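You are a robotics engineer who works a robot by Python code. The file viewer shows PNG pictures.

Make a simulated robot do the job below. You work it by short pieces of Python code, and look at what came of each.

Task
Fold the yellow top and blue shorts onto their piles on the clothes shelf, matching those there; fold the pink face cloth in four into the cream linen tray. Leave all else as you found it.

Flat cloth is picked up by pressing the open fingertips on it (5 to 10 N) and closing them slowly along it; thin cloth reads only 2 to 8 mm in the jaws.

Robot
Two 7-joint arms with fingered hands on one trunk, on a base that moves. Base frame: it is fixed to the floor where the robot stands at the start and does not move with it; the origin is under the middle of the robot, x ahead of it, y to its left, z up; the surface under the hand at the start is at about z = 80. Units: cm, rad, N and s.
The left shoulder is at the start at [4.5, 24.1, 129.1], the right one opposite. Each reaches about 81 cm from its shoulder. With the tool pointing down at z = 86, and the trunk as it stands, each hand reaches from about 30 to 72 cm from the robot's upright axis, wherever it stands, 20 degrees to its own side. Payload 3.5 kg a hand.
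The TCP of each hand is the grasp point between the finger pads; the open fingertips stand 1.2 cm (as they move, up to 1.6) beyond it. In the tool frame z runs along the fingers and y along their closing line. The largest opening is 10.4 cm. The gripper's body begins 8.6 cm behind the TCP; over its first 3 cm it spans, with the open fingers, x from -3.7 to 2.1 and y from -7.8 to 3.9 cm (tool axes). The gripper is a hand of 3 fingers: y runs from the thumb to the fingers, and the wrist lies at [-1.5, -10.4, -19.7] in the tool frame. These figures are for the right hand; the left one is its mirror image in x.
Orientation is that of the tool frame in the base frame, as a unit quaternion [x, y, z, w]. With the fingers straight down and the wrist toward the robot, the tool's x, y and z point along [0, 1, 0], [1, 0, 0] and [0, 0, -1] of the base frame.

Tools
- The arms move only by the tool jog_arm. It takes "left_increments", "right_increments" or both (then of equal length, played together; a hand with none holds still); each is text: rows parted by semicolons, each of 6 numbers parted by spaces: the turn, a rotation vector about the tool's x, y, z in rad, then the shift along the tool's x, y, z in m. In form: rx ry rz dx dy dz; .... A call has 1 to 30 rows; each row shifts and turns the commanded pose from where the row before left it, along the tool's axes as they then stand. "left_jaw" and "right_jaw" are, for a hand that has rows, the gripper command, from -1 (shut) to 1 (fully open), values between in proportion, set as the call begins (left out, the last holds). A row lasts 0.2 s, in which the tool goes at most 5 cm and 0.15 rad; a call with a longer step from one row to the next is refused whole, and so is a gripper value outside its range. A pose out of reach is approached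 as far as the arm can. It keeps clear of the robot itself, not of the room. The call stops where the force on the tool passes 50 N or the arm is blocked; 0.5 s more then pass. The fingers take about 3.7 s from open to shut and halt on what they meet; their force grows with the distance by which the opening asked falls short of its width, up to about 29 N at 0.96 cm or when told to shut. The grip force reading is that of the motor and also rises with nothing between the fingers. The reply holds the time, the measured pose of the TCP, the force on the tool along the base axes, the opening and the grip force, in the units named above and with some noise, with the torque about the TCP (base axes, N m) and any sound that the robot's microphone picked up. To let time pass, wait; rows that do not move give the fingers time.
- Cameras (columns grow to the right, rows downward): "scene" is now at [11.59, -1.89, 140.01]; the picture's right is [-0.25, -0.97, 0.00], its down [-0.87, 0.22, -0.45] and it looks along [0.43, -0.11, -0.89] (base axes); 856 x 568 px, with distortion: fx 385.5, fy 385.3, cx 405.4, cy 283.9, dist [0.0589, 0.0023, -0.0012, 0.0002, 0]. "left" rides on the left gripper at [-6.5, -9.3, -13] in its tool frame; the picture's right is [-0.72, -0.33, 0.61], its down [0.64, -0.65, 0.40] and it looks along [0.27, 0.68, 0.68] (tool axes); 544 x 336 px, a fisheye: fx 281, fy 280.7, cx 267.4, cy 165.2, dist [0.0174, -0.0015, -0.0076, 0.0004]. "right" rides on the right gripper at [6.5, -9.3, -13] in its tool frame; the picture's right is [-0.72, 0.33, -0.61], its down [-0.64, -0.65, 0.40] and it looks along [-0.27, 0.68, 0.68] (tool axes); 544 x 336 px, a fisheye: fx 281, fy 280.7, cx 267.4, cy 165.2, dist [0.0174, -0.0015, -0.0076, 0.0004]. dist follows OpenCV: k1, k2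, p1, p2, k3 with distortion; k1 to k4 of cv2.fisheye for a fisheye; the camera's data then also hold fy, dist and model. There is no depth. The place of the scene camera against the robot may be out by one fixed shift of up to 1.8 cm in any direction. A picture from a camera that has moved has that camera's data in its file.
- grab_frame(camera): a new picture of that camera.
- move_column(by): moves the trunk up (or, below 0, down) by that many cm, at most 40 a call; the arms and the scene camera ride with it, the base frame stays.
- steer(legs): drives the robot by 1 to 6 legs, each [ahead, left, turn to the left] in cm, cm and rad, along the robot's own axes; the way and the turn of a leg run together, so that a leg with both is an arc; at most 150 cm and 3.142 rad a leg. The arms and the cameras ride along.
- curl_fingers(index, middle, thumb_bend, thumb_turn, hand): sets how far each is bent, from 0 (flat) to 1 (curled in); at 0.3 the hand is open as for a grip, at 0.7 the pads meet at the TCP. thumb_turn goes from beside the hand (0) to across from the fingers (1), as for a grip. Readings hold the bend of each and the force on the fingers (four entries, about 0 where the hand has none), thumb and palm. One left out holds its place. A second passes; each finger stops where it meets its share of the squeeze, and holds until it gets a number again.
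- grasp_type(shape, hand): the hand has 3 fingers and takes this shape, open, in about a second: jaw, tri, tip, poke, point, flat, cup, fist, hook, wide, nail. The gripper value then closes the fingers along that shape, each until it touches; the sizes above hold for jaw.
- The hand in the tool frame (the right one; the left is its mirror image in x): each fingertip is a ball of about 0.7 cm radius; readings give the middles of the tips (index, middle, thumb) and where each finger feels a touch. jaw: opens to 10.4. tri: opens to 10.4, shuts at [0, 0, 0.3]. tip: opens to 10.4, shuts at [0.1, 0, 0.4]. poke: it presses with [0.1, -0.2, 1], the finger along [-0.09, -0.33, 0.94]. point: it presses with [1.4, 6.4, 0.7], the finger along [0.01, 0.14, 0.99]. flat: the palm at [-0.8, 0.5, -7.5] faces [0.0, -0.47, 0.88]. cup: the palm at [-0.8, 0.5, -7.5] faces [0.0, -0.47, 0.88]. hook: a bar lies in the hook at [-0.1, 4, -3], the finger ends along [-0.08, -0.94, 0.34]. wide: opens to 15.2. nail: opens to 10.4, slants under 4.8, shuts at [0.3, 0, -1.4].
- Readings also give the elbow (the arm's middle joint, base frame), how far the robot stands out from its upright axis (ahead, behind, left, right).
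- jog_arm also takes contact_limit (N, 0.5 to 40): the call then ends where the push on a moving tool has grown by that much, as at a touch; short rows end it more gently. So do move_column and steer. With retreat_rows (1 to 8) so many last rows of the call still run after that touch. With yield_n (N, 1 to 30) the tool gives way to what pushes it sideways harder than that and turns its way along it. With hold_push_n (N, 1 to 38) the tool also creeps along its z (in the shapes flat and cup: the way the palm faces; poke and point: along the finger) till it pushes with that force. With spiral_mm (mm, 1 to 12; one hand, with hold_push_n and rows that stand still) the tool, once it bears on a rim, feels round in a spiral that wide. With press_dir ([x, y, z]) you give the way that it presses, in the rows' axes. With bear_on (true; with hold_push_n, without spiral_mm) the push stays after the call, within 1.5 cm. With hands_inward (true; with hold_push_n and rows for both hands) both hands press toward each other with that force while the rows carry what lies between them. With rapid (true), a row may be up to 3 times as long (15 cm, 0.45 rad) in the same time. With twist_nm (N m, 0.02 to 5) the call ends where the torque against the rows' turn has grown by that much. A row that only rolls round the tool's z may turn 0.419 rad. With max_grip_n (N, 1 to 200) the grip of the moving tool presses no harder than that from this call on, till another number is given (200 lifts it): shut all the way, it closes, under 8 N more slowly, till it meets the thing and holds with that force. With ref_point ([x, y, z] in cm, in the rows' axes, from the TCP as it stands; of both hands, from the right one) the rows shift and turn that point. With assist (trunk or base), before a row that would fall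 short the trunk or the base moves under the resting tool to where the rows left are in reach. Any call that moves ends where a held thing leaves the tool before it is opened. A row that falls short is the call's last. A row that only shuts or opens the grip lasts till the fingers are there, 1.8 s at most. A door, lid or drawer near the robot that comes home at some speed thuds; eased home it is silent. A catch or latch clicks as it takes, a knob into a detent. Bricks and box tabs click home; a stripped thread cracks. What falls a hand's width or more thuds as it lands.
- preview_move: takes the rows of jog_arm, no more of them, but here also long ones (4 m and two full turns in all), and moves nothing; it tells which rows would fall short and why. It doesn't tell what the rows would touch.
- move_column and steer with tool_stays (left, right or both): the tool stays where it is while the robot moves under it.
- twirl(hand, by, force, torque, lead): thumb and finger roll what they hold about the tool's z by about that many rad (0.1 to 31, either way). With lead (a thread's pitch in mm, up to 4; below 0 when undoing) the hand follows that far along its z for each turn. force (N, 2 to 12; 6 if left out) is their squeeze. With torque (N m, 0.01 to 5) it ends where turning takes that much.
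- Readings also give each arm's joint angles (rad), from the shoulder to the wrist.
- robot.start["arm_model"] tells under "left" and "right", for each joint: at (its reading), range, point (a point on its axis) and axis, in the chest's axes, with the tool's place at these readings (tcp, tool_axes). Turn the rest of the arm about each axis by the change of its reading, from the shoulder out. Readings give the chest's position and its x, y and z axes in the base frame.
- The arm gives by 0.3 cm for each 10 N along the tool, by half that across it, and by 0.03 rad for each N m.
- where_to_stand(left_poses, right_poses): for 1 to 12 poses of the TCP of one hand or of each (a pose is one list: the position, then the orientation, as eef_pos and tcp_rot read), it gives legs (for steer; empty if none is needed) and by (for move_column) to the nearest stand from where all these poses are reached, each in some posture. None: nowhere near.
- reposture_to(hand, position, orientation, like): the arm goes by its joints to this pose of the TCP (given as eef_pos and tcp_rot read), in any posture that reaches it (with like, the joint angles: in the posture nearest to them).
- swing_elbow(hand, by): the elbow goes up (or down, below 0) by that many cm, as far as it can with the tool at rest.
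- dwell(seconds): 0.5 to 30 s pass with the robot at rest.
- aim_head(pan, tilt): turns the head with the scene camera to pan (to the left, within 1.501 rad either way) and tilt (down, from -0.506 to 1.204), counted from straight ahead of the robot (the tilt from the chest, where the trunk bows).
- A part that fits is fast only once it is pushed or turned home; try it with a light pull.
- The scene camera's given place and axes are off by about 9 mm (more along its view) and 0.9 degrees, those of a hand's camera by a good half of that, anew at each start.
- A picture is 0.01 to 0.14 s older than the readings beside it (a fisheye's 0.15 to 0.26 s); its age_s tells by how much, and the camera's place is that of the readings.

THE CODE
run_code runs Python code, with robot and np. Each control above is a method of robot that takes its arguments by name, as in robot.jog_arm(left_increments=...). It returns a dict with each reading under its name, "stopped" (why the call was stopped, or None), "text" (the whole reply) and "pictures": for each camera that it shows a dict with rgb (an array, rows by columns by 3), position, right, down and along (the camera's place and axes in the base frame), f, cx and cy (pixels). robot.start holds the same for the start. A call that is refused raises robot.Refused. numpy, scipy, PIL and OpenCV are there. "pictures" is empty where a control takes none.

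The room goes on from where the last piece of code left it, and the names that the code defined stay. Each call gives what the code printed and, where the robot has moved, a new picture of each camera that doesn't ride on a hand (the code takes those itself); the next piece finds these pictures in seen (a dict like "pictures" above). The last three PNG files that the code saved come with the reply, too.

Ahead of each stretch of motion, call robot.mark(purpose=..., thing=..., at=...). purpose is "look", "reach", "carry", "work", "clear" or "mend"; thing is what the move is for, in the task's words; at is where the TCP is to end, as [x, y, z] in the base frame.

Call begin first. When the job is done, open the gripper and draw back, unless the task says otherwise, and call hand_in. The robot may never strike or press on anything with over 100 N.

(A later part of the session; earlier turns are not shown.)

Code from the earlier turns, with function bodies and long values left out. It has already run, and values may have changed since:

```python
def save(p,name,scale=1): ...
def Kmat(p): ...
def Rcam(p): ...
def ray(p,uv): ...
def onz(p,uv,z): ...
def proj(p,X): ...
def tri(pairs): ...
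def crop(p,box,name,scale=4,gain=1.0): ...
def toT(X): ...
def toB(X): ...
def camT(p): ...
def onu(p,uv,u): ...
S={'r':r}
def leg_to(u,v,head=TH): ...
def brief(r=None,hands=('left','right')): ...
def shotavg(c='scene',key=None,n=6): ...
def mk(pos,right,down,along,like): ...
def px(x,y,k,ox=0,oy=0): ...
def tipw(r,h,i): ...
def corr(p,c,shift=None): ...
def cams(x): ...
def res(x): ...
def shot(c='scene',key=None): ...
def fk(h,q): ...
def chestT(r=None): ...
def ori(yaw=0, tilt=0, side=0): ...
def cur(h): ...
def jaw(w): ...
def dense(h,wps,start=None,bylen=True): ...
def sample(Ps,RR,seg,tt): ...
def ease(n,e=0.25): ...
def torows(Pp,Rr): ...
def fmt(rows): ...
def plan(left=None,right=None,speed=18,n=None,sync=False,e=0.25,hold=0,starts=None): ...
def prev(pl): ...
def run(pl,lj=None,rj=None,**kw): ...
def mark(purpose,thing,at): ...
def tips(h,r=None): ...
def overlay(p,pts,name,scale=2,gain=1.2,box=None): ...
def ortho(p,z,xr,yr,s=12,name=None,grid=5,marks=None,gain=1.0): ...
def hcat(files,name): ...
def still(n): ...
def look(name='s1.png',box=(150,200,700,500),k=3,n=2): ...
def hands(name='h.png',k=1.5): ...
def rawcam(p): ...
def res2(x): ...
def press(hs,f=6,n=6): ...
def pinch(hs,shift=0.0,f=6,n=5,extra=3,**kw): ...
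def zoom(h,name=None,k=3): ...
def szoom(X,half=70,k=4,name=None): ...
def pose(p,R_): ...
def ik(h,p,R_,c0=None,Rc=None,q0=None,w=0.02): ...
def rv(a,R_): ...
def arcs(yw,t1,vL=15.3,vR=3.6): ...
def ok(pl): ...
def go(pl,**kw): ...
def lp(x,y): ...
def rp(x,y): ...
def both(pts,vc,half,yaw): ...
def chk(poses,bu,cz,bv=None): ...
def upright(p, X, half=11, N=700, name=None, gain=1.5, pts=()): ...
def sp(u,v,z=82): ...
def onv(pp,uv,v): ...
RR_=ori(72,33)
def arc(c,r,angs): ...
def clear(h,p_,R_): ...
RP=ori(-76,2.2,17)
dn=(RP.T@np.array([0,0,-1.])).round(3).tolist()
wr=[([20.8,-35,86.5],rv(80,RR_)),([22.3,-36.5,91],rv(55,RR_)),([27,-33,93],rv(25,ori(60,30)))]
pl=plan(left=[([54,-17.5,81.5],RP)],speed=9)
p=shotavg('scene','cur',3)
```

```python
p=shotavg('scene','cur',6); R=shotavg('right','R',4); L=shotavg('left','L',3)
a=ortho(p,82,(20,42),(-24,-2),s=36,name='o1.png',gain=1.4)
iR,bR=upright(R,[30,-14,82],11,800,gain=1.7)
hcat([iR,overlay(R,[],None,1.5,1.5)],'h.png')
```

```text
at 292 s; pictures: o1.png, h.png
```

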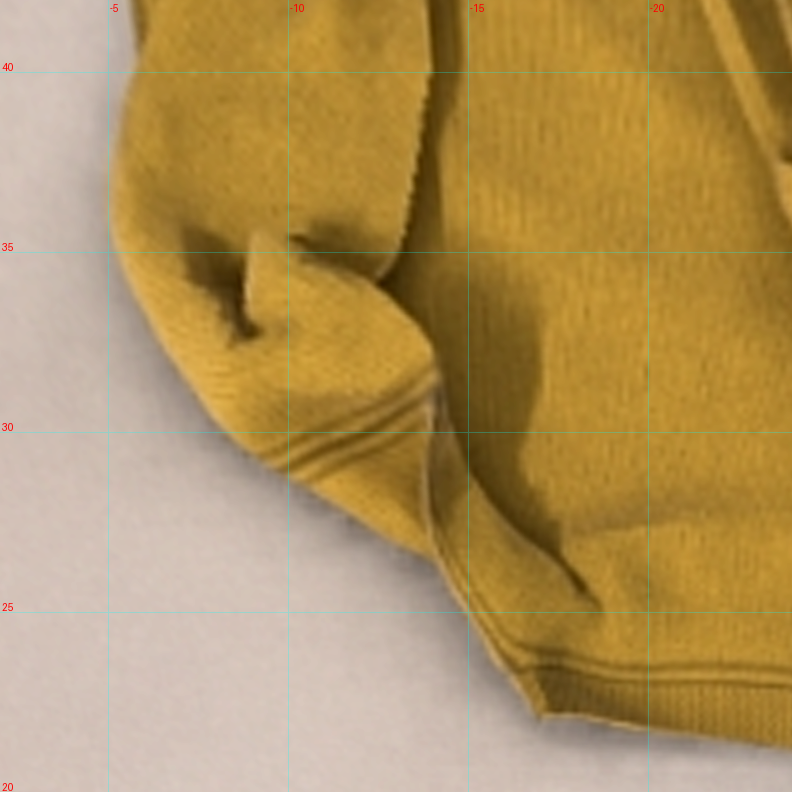

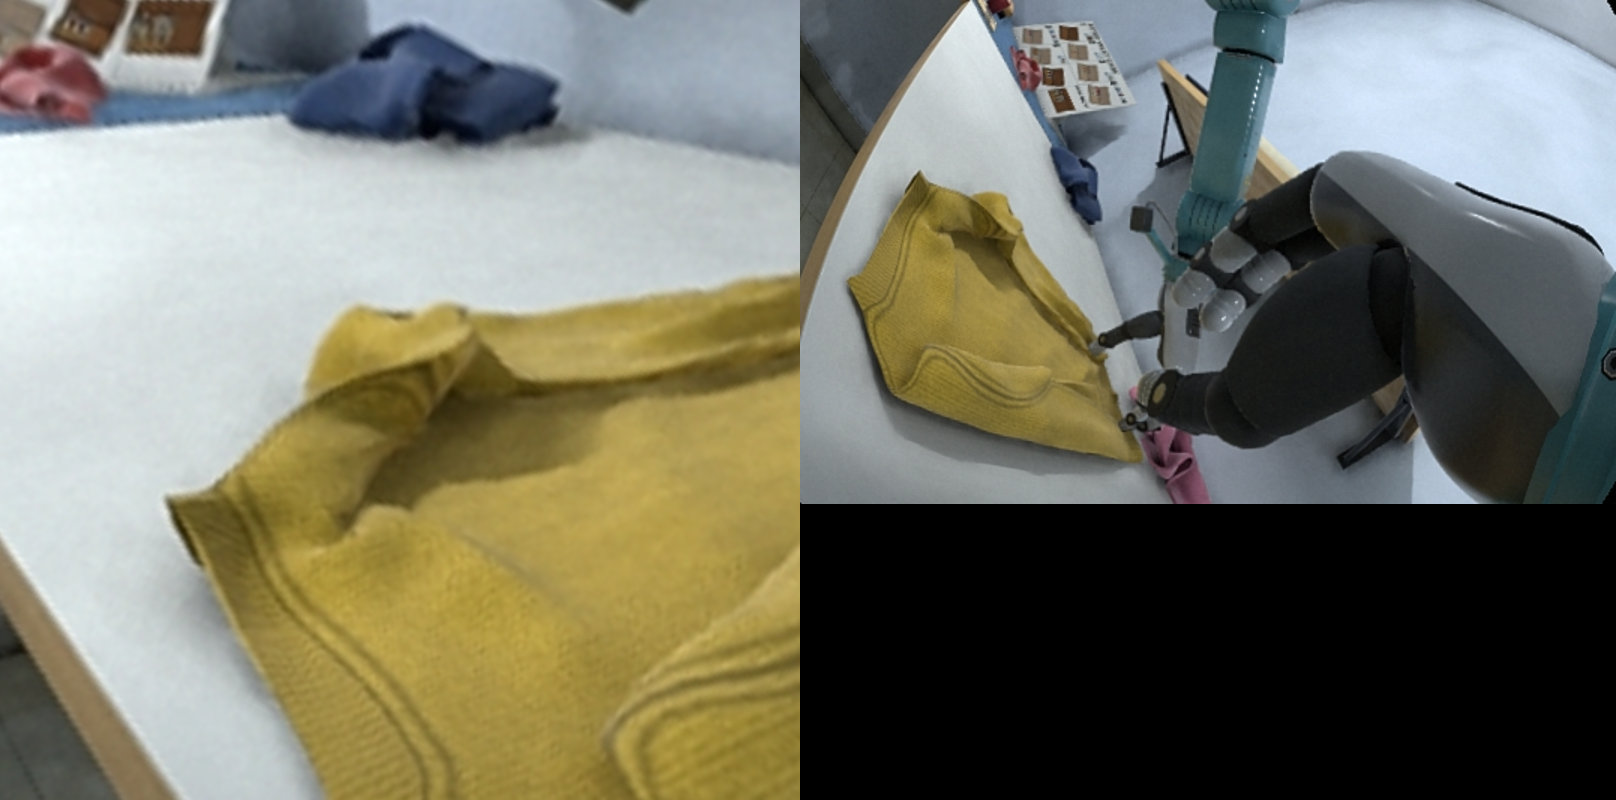

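```python
for xy in [(380,372),(415,362),(445,345),(470,322)]:
    print(xy,tri([(R,bR(*xy)),(p,sp(31.5,-14.1))]))
print('collar tip',tri([(R,bR(167,497)),(p,sp(22.2,-17.05))]))
print('bump',tri([(R,bR(450,305)),(p,sp(35.3,-9.3))]))
for yaw in (45,60,75):
    for tgt in ([29.3,-14,85],[24.5,-17.5,82.8]):
        Rr=ori(yaw,30); pl=plan(right=[([29,-20,88],Rr),(tgt,Rr)]); print(yaw,tgt,ok(pl))
```

```text
(380, 372) (array([ 30.22, -13.98,  83.07]), [0.77, 0.77])
(415, 362) (array([ 30.71, -14.14,  83.12]), [0.28, 0.28])
(445, 345) (array([ 31.02, -14.36,  83.45]), [0.19, 0.19])
(470, 322) (array([ 31.17, -14.61,  84.  ]), [0.61, 0.61])
collar tip (array([ 22.08, -17.04,  82.13]), [0.09, 0.09])
bump (array([34.72, -9.5 , 82.99]), [0.05, 0.05])
45 [29.3, -14, 85] True
45 [24.5, -17.5, 82.8] True
60 [29.3, -14, 85] True
60 [24.5, -17.5, 82.8] True
75 [29.3, -14, 85] True
75 [24.5, -17.5, 82.8] True
at 292 s; pictures: scene
```

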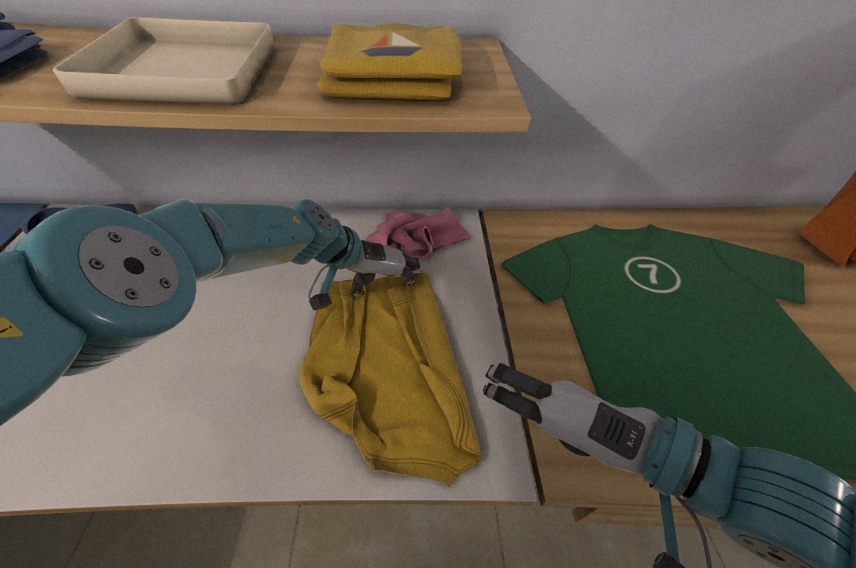

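```python
R1=ori(112,35)
mark('mend','yellow top',[30.2,-13.1,82.9])
pl=plan(right=[([30.5,-23,89],ori(90,35)),([31.4,-17.2,85],R1),([30.95,-15.1,83.6],R1)],speed=15)
go(pl,rj=jaw(3.6)); brief(hands=('right',)); print(tips('right'))
R=shotavg('right','R',3)
iR,bR=upright(R,[30.5,-14,82.8],7,700,gain=1.7,pts=[[30.9,-14.25,83.3]])
hcat([iR,szoom([30.5,-14,83],half=60,k=6)],'h.png')
```

```text
t 296.0 stopped: None
right pos [ 31.06 -15.11  83.62] y [-0.31  0.76  0.57] z [-0.22  0.53 -0.82] F [ 0.78  0.22 -3.6 ] w 3.51 gf 0.0 elbow [ 23.43 -46.44 111.9 ]
base [ -9.1  -19.06] 0.006 chest [ -5.69 -19.36 125.43] travel [-34.8, 40.7] head [0.0, 0.867]
[[ 29.61 -13.17  84.7 ]
 [ 31.29 -12.62  84.67]
 [ 31.75 -16.94  81.93]]
at 296 s; pictures: scene, h.png
```

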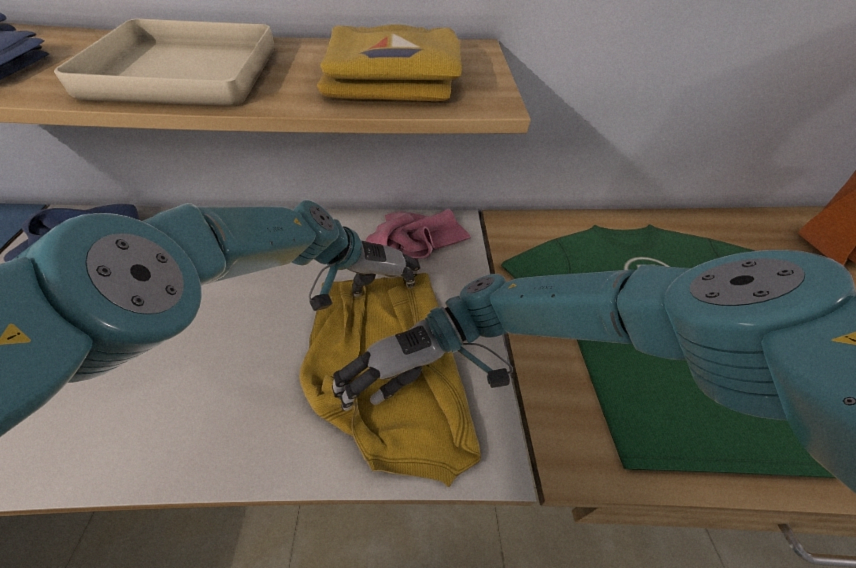

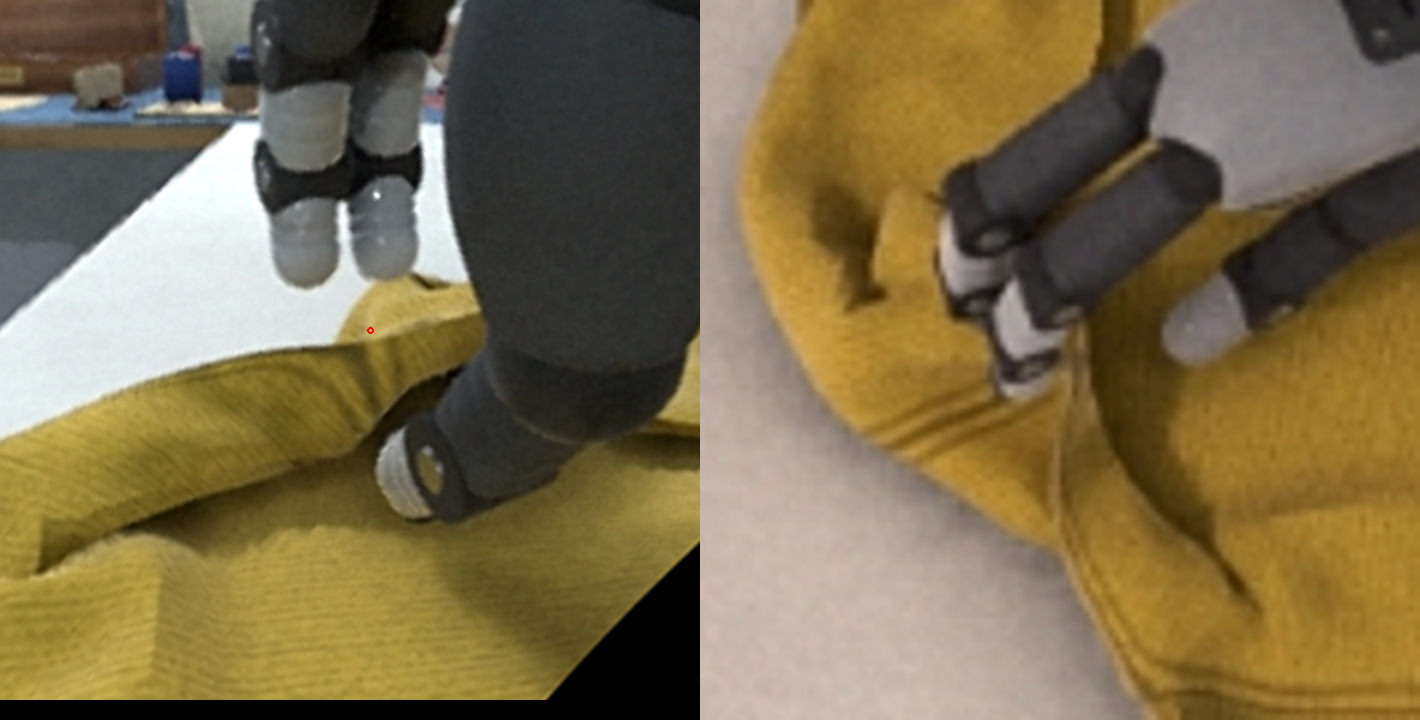

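```python
go(plan(right=[([30.45,-13.35,82.55],R1)],n=5,e=0,hold=3),rj=-1,max_grip_n=15); brief(hands=('right',))
mark('mend','yellow top',[24.3,-15,83.5])
go(plan(right=[([28.6,-13.0,85],ori(92,30)),([25.8,-13.6,85],ori(65,27)),([24.4,-14.8,83.8],ori(50,25))],speed=10)); brief()
p=shotavg('scene','cur',3)
ortho(p,81.3,(14,62),(-40,4),s=20,name='o1.png',gain=1.3); hands()
```

```text
t 298.1 stopped: None
right pos [ 30.48 -13.42  82.56] y [-0.31  0.76  0.57] z [-0.21  0.53 -0.82] F [ 0.16  0.39 -2.8 ] w 0.0 gf 14.2 elbow [ 23.   -44.89 110.9 ]
base [ -9.1  -19.06] 0.006 chest [ -5.69 -19.36 125.43] travel [-34.8, 40.7] head [0.0, 0.867]
t 303.2 stopped: None
left pos [ 54.03 -17.45  81.53] y [ 0.24 -0.97  0.04] z [ 0.29  0.04 -0.96] F [ 3.3  -2.41  4.  ] w 8.74 gf 0.8 elbow [ 24.37  -0.12 114.7 ]
right pos [ 24.41 -14.8   83.67] y [0.58 0.69 0.42] z [ 0.27  0.32 -0.91] F [ 1.45  0.18 -0.4 ] w 0.0 gf 14.8 elbow [  7.55 -56.41 100.2 ]
base [ -9.1  -19.06] 0.006 chest [ -5.67 -19.36 125.34] travel [-34.8, 40.7] head [0.0, 0.867]
at 303 s; pictures: scene, o1.png, h.png
```

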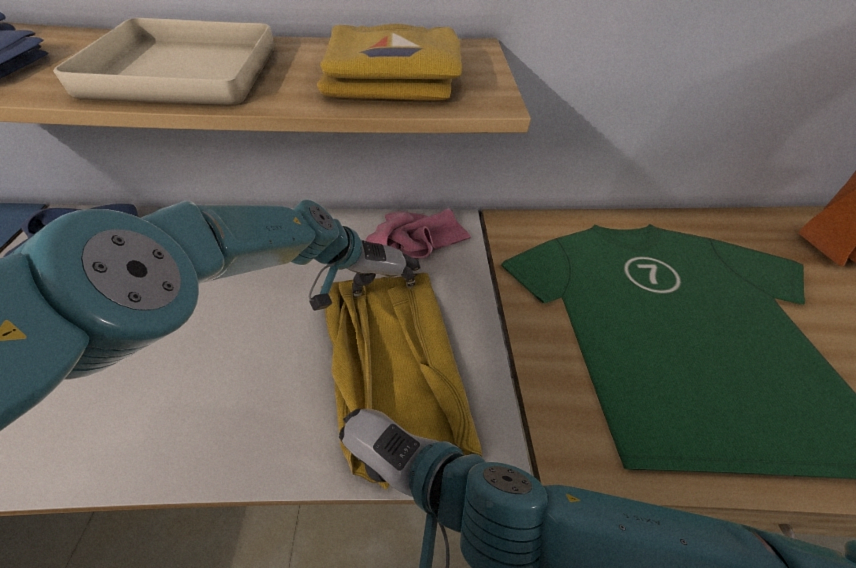

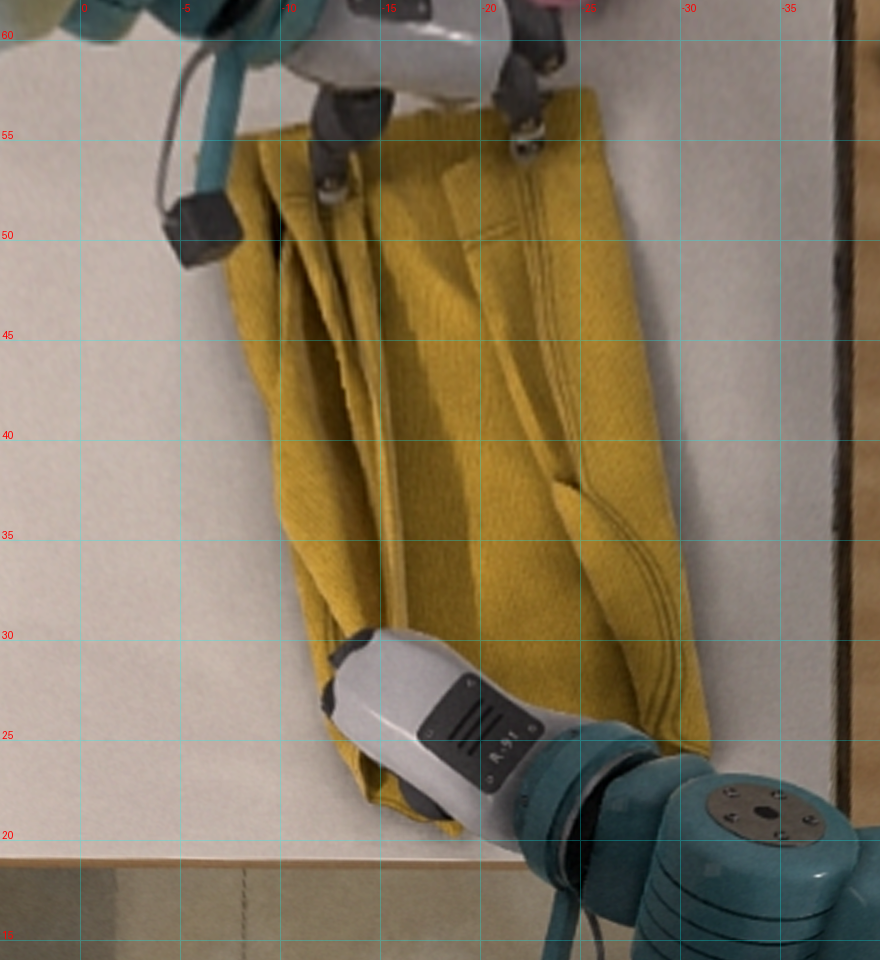

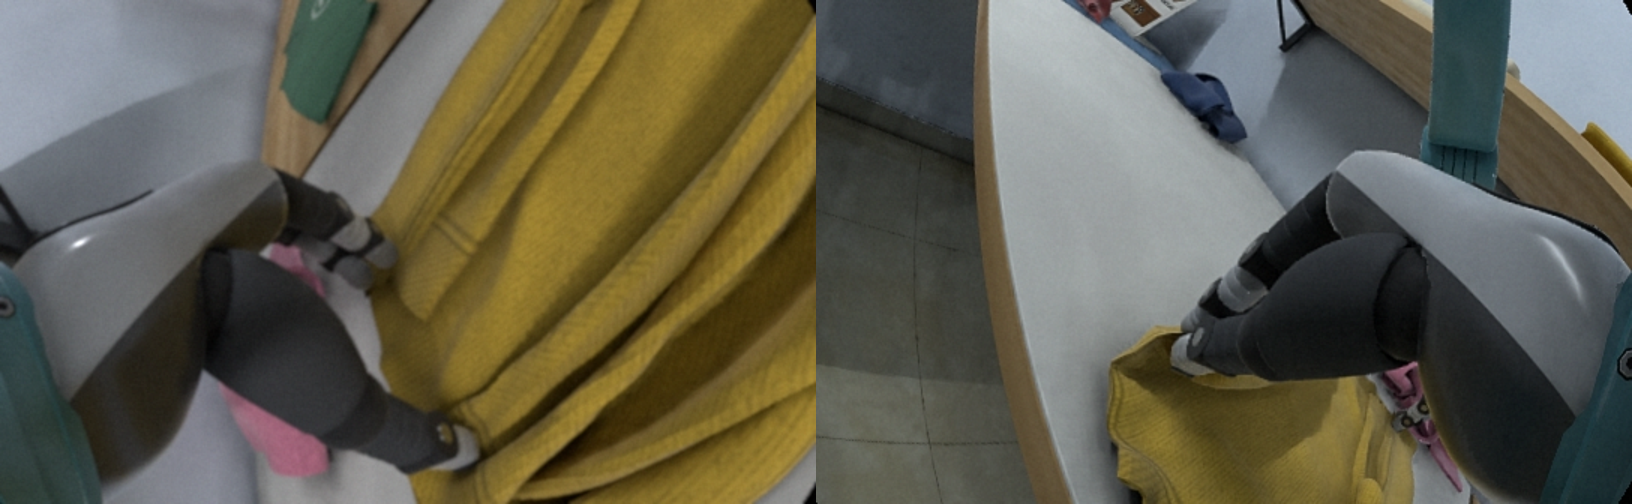

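```python
RH=ori(-80,3,15)
mark('mend','yellow top',[53.3,-7.2,81.4])
pl=plan(left=[([53.8,-16.3,84.3],RP),([53.4,-11,85.3],RH),([53.2,-7.2,83.5],RH)],speed=10)
go(pl,lj=jaw(2.4)); brief(); print(tips('left'))
p=shotavg('scene','cur',3); L=shotavg('left','L',3)
a=ortho(p,81.3,(36,62),(-28,0),s=26,name='o1.png',gain=1.3)
iL,bL=upright(L,[52,-9,81],8,700,gain=1.5,pts=[[53.2,-7.2,80.5]]); iL.save('h.png')
```

```text
t 304.6 stopped: stopped in row 4 (left hand): the held thing left the tool; the commanded pose is now the measured one
left pos [ 53.66 -14.18  84.82] y [ 0.21 -0.98  0.04] z [ 0.28  0.02 -0.96] F [ 4.6 -2.4 -0.7] w 3.51 gf 0.0 elbow [ 26.06   5.37 119.4 ]
right pos [ 24.43 -14.8   83.73] y [0.58 0.69 0.42] z [ 0.28  0.32 -0.91] F [ 1.    0.21 -1.3 ] w 0.0 gf 15.2 elbow [  7.55 -56.41 100.2 ]
base [ -9.09 -19.07] 0.006 chest [ -5.61 -19.36 125.32] travel [-34.7, 40.7] head [0.0, 0.867]
[[ 53.82 -17.    84.34]
 [ 55.33 -16.26  84.75]
 [ 53.29 -11.78  84.41]]
at 305 s; pictures: scene, o1.png, h.png
```

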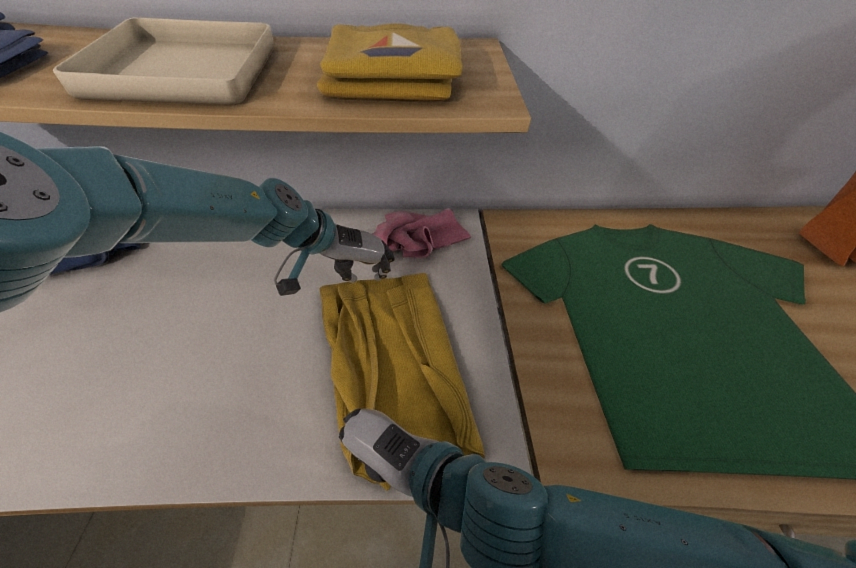

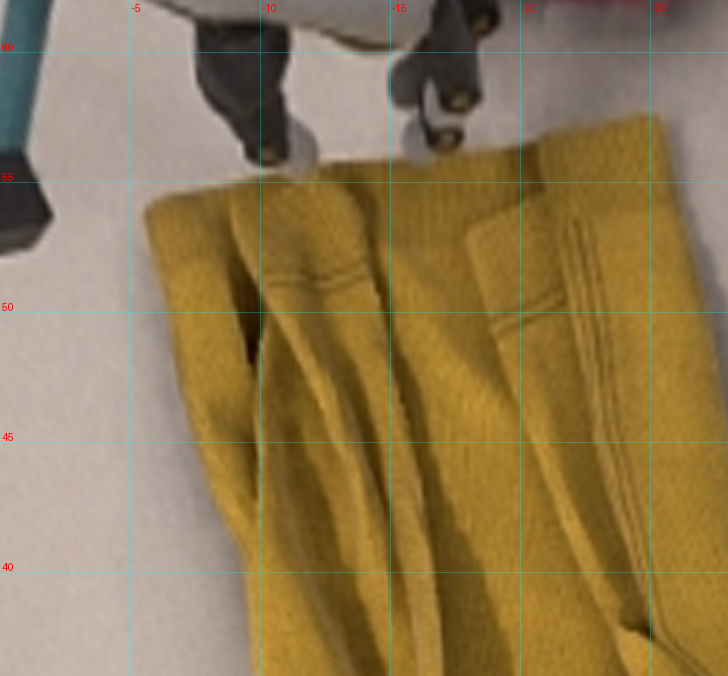

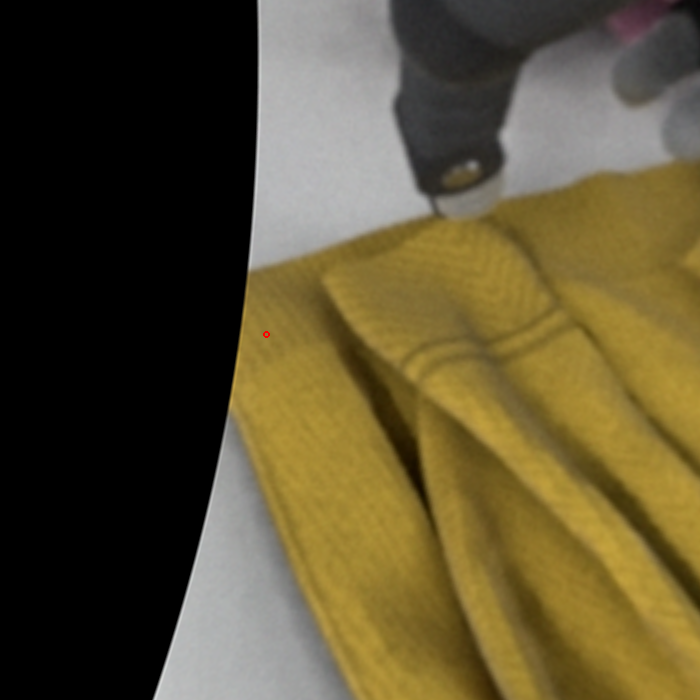

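```python
pl=plan(left=[([53.2,-9.5,84.6],RH),([52.9,-6.9,83.2],RH),([52.9,-6.85,81.7],RH)],speed=9)
go(pl,lj=jaw(2.3)); brief(hands=('left',)); print(tips('left'))
dnH=(RH.T@np.array([0,0,-1.])).round(3).tolist()
S['r']=robot.jog_arm(left_increments=still(7),hold_push_n=5.5,press_dir=dnH); brief(hands=('left',)); print(tips('left'))
L=shotavg('left','L',3)
iL,bL=upright(L,[52.5,-7.5,81],6,600,gain=1.5); hcat([iL,szoom([52.5,-7.5,81],half=50,k=6)],'h.png')
```

```text
t 306.8 stopped: None
left pos [52.84 -6.83 81.69] y [ 0.18 -0.98  0.05] z [ 0.27 -0.   -0.96] F [ 3.82 -2.62 -0.5 ] w 2.18 gf 0.1 elbow [ 24.67  10.21 115.8 ]
base [ -9.1  -19.06] 0.006 chest [ -5.62 -19.35 125.33] travel [-34.7, 40.7] head [0.0, 0.867]
[[52.78 -8.82 81.27]
 [54.34 -8.36 81.67]
 [52.58 -4.8  81.34]]
t 308.3 stopped: None
left pos [52.91 -6.9  81.31] y [ 0.18 -0.98  0.05] z [ 0.27 -0.   -0.96] F [ 3.73 -1.9   4.6 ] w 2.38 gf 0.0 elbow [ 24.51   9.82 115.3 ]
base [ -9.1  -19.06] 0.006 chest [ -5.65 -19.37 125.33] travel [-34.7, 40.7] head [0.0, 0.867]
[[52.7  -8.74 80.9 ]
 [54.41 -8.43 81.29]
 [52.58 -4.97 81.1 ]]
at 308 s; pictures: scene, h.png
```

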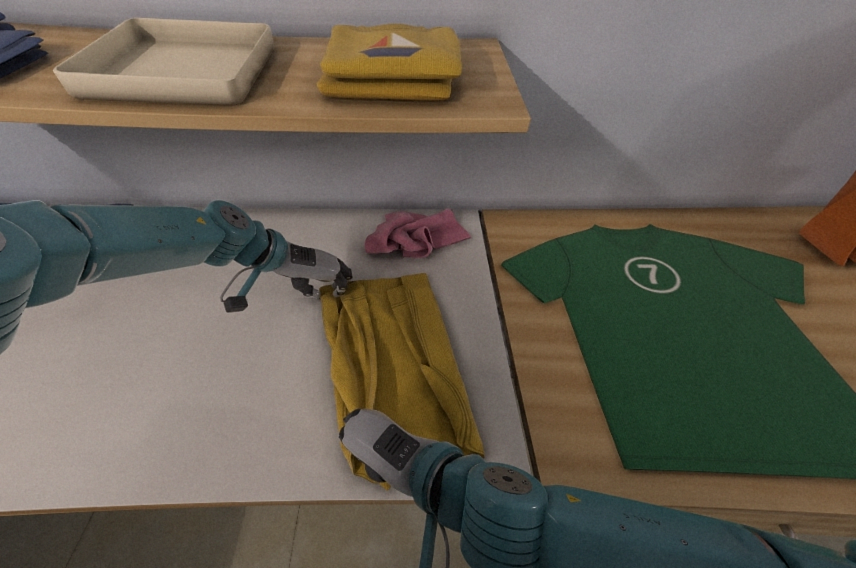

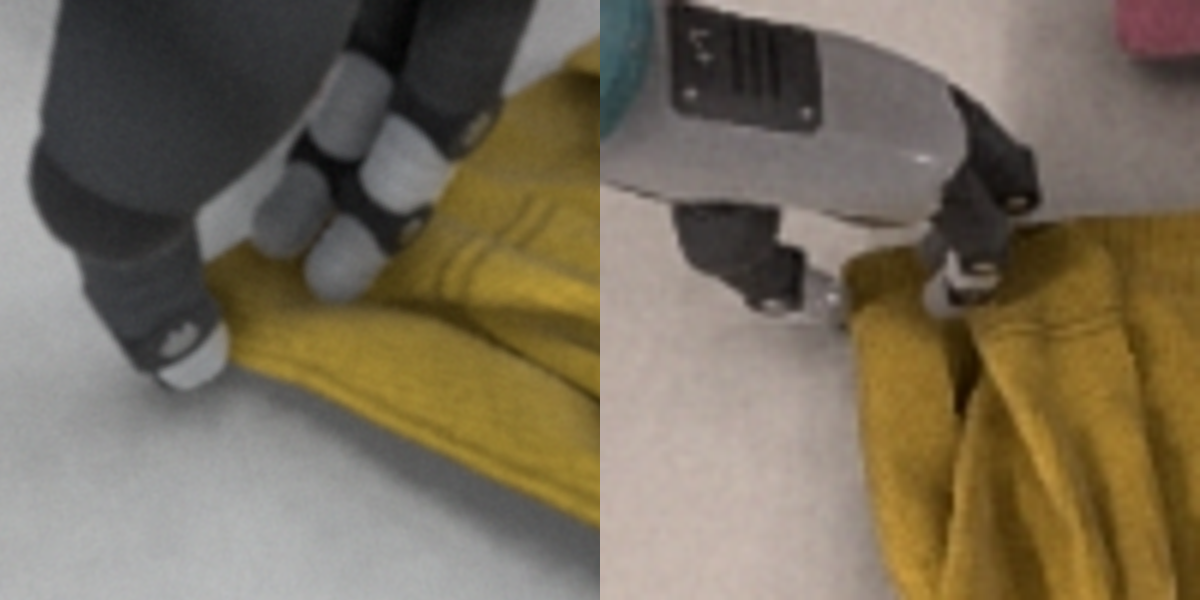

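```python
pinch(['left'],shift=0.7,f=5.5,n=5,extra=2,max_grip_n=15,press_dir=dnH); brief(hands=('left',))
mark('mend','yellow top',[54,-14,82.8])
wl=[([53.3,-8.3,84.3],RH),([53.8,-11.5,85.2],ori(-80,-6,15)),([54.1,-14.2,83.4],ori(-80,-15,15))]
wr=[([24.4,-14.9,84.0],ori(50,25)),([24.3,-15.7,84.0],ori(50,25)),([24.2,-16.6,83.0],ori(50,25))]
go(plan(left=wl,right=wr,speed=8,sync=True)); brief()
p=shotavg('scene','cur',3)
ortho(p,81.5,(14,62),(-40,4),s=20,name='o1.png',gain=1.3); hands()
```

```text
t 310.3 stopped: None
left pos [53.14 -7.61 81.37] y [ 0.18 -0.98  0.05] z [ 0.27  0.   -0.96] F [ 4.38 -2.92  4.5 ] w 0.0 gf 15.2 elbow [ 24.6   9.1 115.2]
base [ -9.1  -19.06] 0.006 chest [ -5.64 -19.37 125.33] travel [-34.7, 40.7] head [0.0, 0.867]
left hand would fall short: row 10 (row 10: the arm is stretched; short by 0.4 cm and 0.017 rad; the last pose is in reach with the trunk moved by -10.0 cm; with assist the robot looks for a place from which the rows are in reach)
left fingertips at the last pose, as now bent (base frame): [[43.9, -33.9, 82.7], [45.5, -34.3, 83.1], [44.6, -34.0, 83.1]]
right fingertips at the last pose, as now bent (base frame): [[16.4, -24.1, 82.8], [16.6, -25.6, 82.6], [15.5, -24.9, 82.4]]
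Traceback (most recent call last):
  File "code102", line 5, in <module>
    go(plan(left=wl,right=wr,speed=8,sync=True)); brief()
    ~~^^^^^^^^^^^^^^^^^^^^^^^^^^^^^^^^^^^^^^^^^^
  File "code43", line 9, in go
    if not ok(pl): raise RuntimeError('short')
                   ^^^^^^^^^^^^^^^^^^^^^^^^^^^
RuntimeError: short
at 311 s; pictures: scene
```

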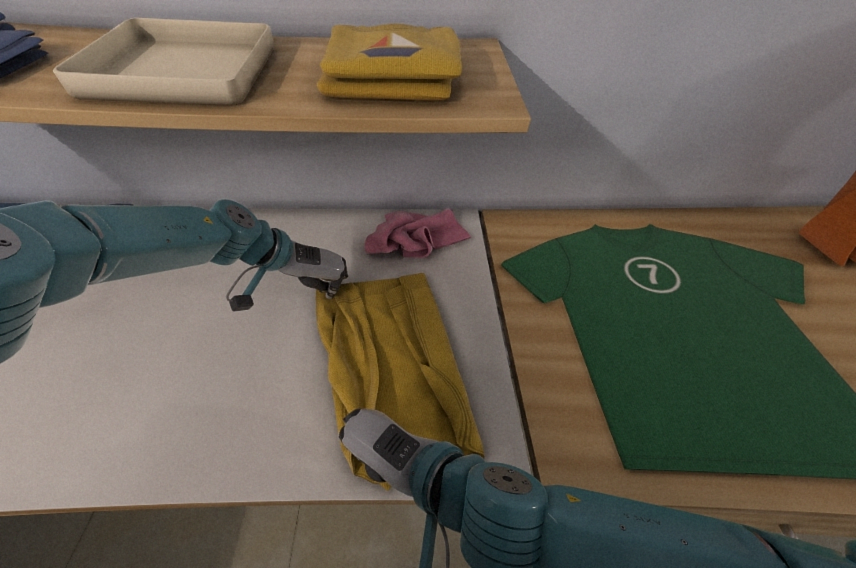

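```python
wl=[([53.3,-8.3,84.3],ori(-80,2,17)),([53.7,-11.3,85.2],ori(-80,-6,22)),([54.0,-13.7,83.4],ori(-80,-15,26))]
go(plan(left=wl,right=wr,speed=8,sync=True)); brief()
p=shotavg('scene','cur',3)
ortho(p,81.5,(14,62),(-40,4),s=20,name='o1.png',gain=1.3); hands()
```

```text
t 314.8 stopped: None
left pos [ 53.83 -13.62  83.16] y [ 0.16 -0.95 -0.26] z [ 0.39  0.3  -0.87] F [ 5.18 -3.78 -0.9 ] w 0.0 gf 14.8 elbow [ 26.07   1.25 120.3 ]
right pos [ 24.08 -16.56  83.02] y [0.58 0.69 0.42] z [ 0.28  0.32 -0.91] F [ 1.07  0.56 -2.  ] w 0.0 gf 14.9 elbow [  6.57 -57.91 100.5 ]
base [ -9.1  -19.06] 0.006 chest [ -5.62 -19.35 125.33] travel [-34.7, 40.7] head [0.0, 0.867]
at 318 s; pictures: scene, o1.png, h.png
```

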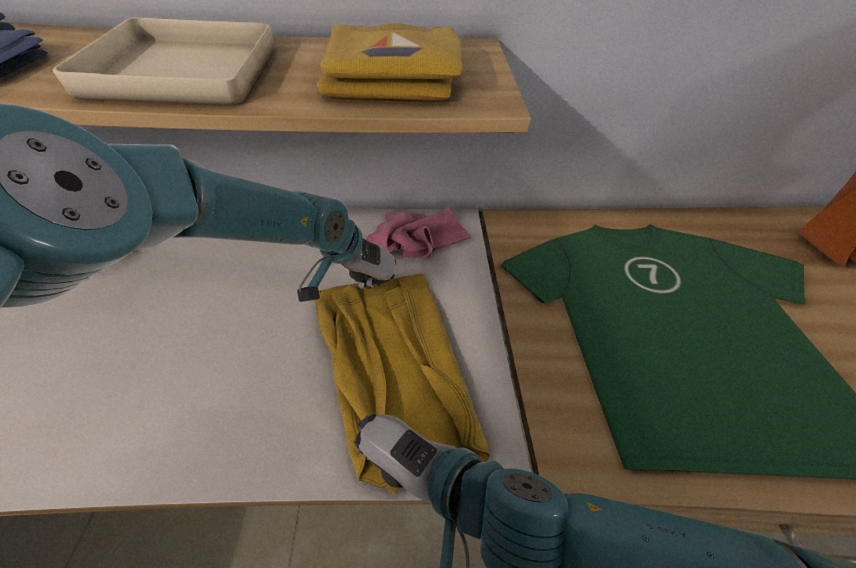

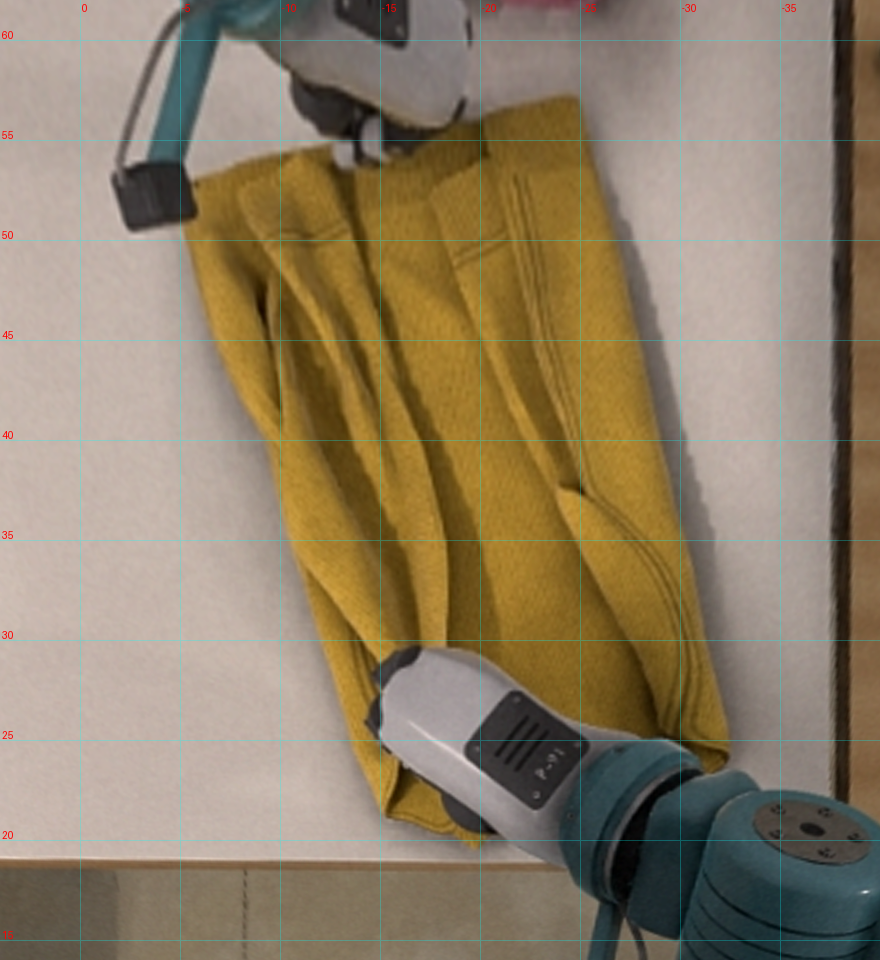

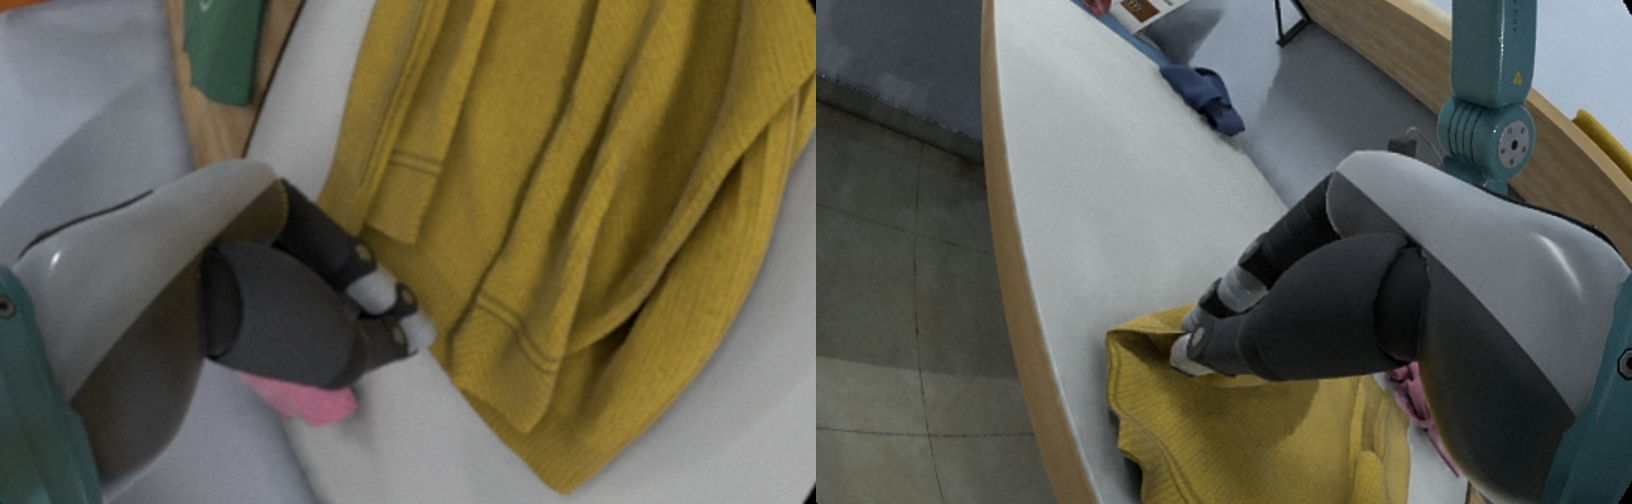

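```python
RH=ori(-79,8,10); dnH=(RH.T@np.array([0,0,-1.])).round(3).tolist()
mark('mend','yellow top',[51.8,-6.6,81.4])
pl=plan(left=[([53,-10,84.8],ori(-80,0,16)),([51.8,-6.7,83.3],RH),([51.75,-6.55,81.7],RH)],speed=10)
go(pl,lj=jaw(2.7))
S['r']=robot.jog_arm(left_increments=still(7),hold_push_n=6,press_dir=dnH); brief(hands=('left',)); print(tips('left'))
L=shotavg('left','L',3)
iL,bL=upright(L,[51.8,-6.6,81],6,600,gain=1.5); hcat([iL,szoom([51.8,-6.6,81],half=50,k=6)],'h.png')
```

```text
t 323.1 stopped: None
left pos [51.75 -6.53 81.52] y [ 0.19 -0.97  0.14] z [ 0.2  -0.1  -0.98] F [ 2.58 -0.97  6.1 ] w 2.69 gf 0.0 elbow [ 23.52  11.14 113.2 ]
base [ -9.1  -19.06] 0.006 chest [ -5.67 -19.37 125.3 ] travel [-34.7, 40.7] head [0.0, 0.867]
[[51.63 -8.7  81.37]
 [53.25 -8.25 81.64]
 [51.42 -4.51 80.99]]
at 323 s; pictures: scene, h.png
```

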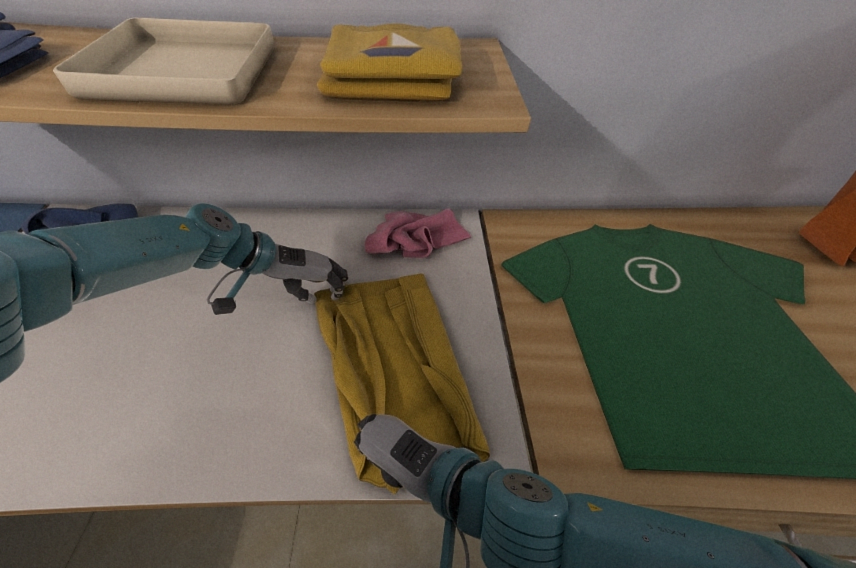

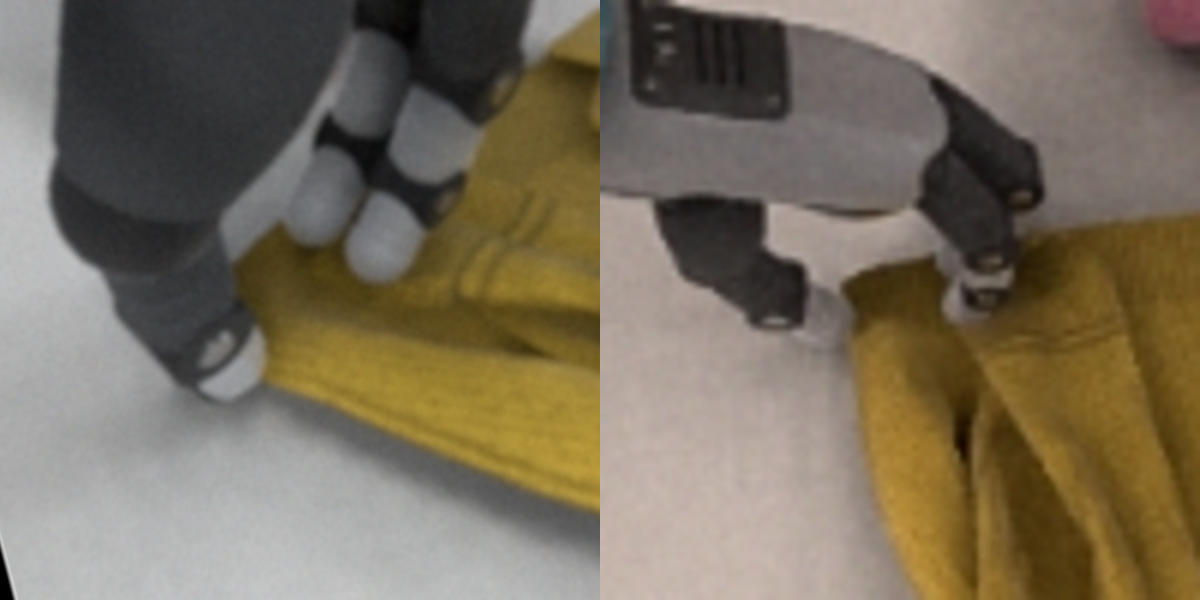

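```python
RH=ori(-79,4,10); dnH=(RH.T@np.array([0,0,-1.])).round(3).tolist()
pl=plan(left=[([51.8,-6.8,81.36],RH)],n=3,e=0,hold=3)
go(pl,lj=jaw(3.2),hold_push_n=7,press_dir=dnH); brief(hands=('left',)); print(tips('left'))
pinch(['left'],shift=0.7,f=7,n=6,extra=2,max_grip_n=15,press_dir=dnH); brief(hands=('left',)); print(tips('left'))
go(plan(left=[([52.2,-8.0,84.0],ori(-79,2,15))],speed=7)); brief(hands=('left',))
L=shotavg('left','L',3)
iL,bL=upright(L,[52,-7.6,82.5],6,600,gain=1.5); hcat([iL,szoom([51.8,-7.6,82],half=50,k=6)],'h.png')
```

```text
t 324.8 stopped: None
left pos [51.81 -6.92 81.41] y [ 0.19 -0.98  0.07] z [ 0.19 -0.04 -0.98] F [ 3.24 -2.54  7.4 ] w 3.08 gf 0.1 elbow [ 23.95  10.12 113.9 ]
base [ -9.1  -19.06] 0.006 chest [ -5.68 -19.38 125.3 ] travel [-34.7, 40.7] head [0.0, 0.867]
[[51.8  -9.35 81.09]
 [53.33 -9.02 81.37]
 [51.4  -4.49 80.97]]
t 326.7 stopped: None
left pos [51.93 -7.6  81.43] y [ 0.19 -0.98  0.08] z [ 0.19 -0.04 -0.98] F [ 4.1  -1.74  6.7 ] w 0.0 gf 15.2 elbow [ 23.96   9.59 113.7 ]
base [ -9.1  -19.06] 0.006 chest [ -5.67 -19.38 125.3 ] travel [-34.7, 40.7] head [0.0, 0.867]
[[51.57 -8.36 81.  ]
 [53.13 -7.68 81.16]
 [51.93 -6.97 81.  ]]
t 327.7 stopped: None
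left pos [52.15 -7.96 83.61] y [ 0.19 -0.98  0.03] z [ 0.26  0.02 -0.97] F [ 3.8 -2.3 -1.3] w 0.0 gf 14.9 elbow [ 24.61  12.14 117.  ]
base [ -9.1  -19.06] 0.006 chest [ -5.61 -19.37 125.29] travel [-34.7, 40.7] head [0.0, 0.867]
at 328 s; pictures: scene, h.png
```

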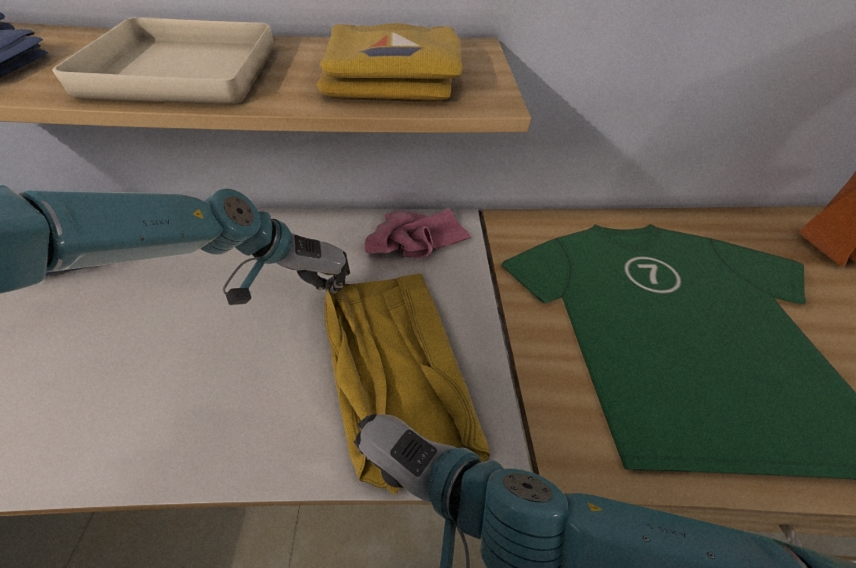

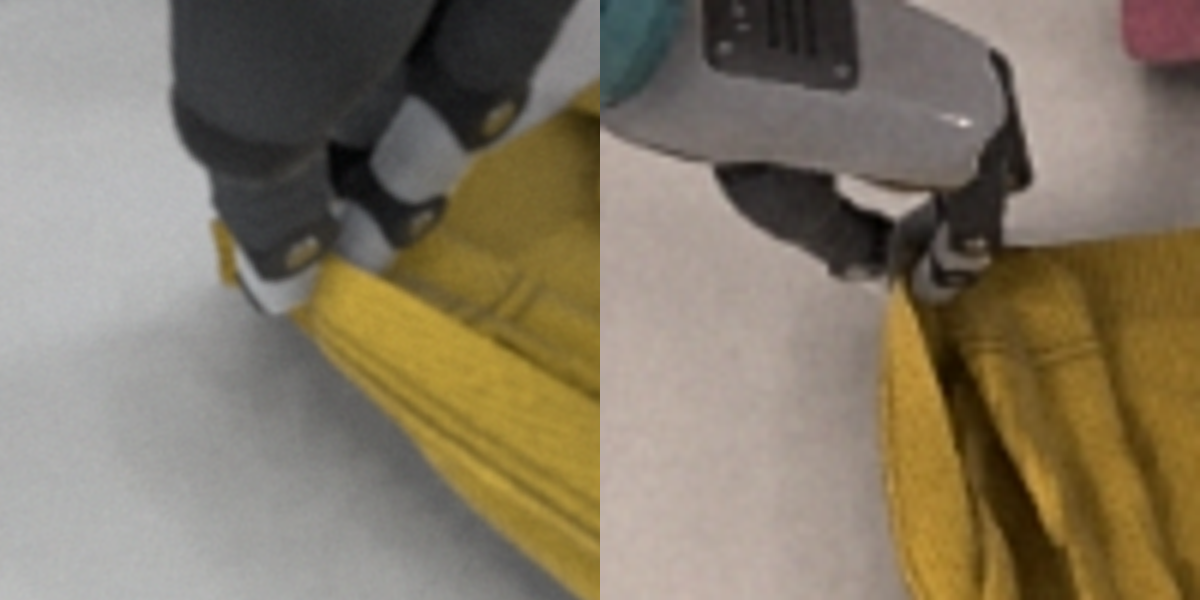

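```python
mark('mend','yellow top',[53,-13.5,82.8])
wl=[([52.6,-10.6,85.3],ori(-79,-6,19)),([53.1,-13.6,83.6],ori(-79,-18,25))]
go(plan(left=wl,speed=8)); brief()
p=shotavg('scene','cur',3); L=shotavg('left','L',3)
ortho(p,81.5,(14,62),(-40,4),s=20,name='o1.png',gain=1.3)
iL,bL=upright(L,[52,-12,82],8,700,gain=1.5); iL.save('h.png')
```

```text
t 330.4 stopped: None
left pos [ 53.1  -13.6   83.51] y [ 0.18 -0.93 -0.31] z [ 0.37  0.36 -0.86] F [ 5.16 -3.47 -0.4 ] w 0.0 gf 14.8 elbow [ 26.06   1.79 120.2 ]
right pos [ 24.1  -16.56  83.02] y [0.58 0.69 0.42] z [ 0.28  0.32 -0.91] F [ 0.2   1.06 -1.7 ] w 0.0 gf 14.5 elbow [  6.57 -57.91 100.5 ]
base [ -9.1  -19.06] 0.006 chest [ -5.6  -19.36 125.3 ] travel [-34.7, 40.7] head [0.0, 0.867]
at 330 s; pictures: scene, o1.png, h.png
```

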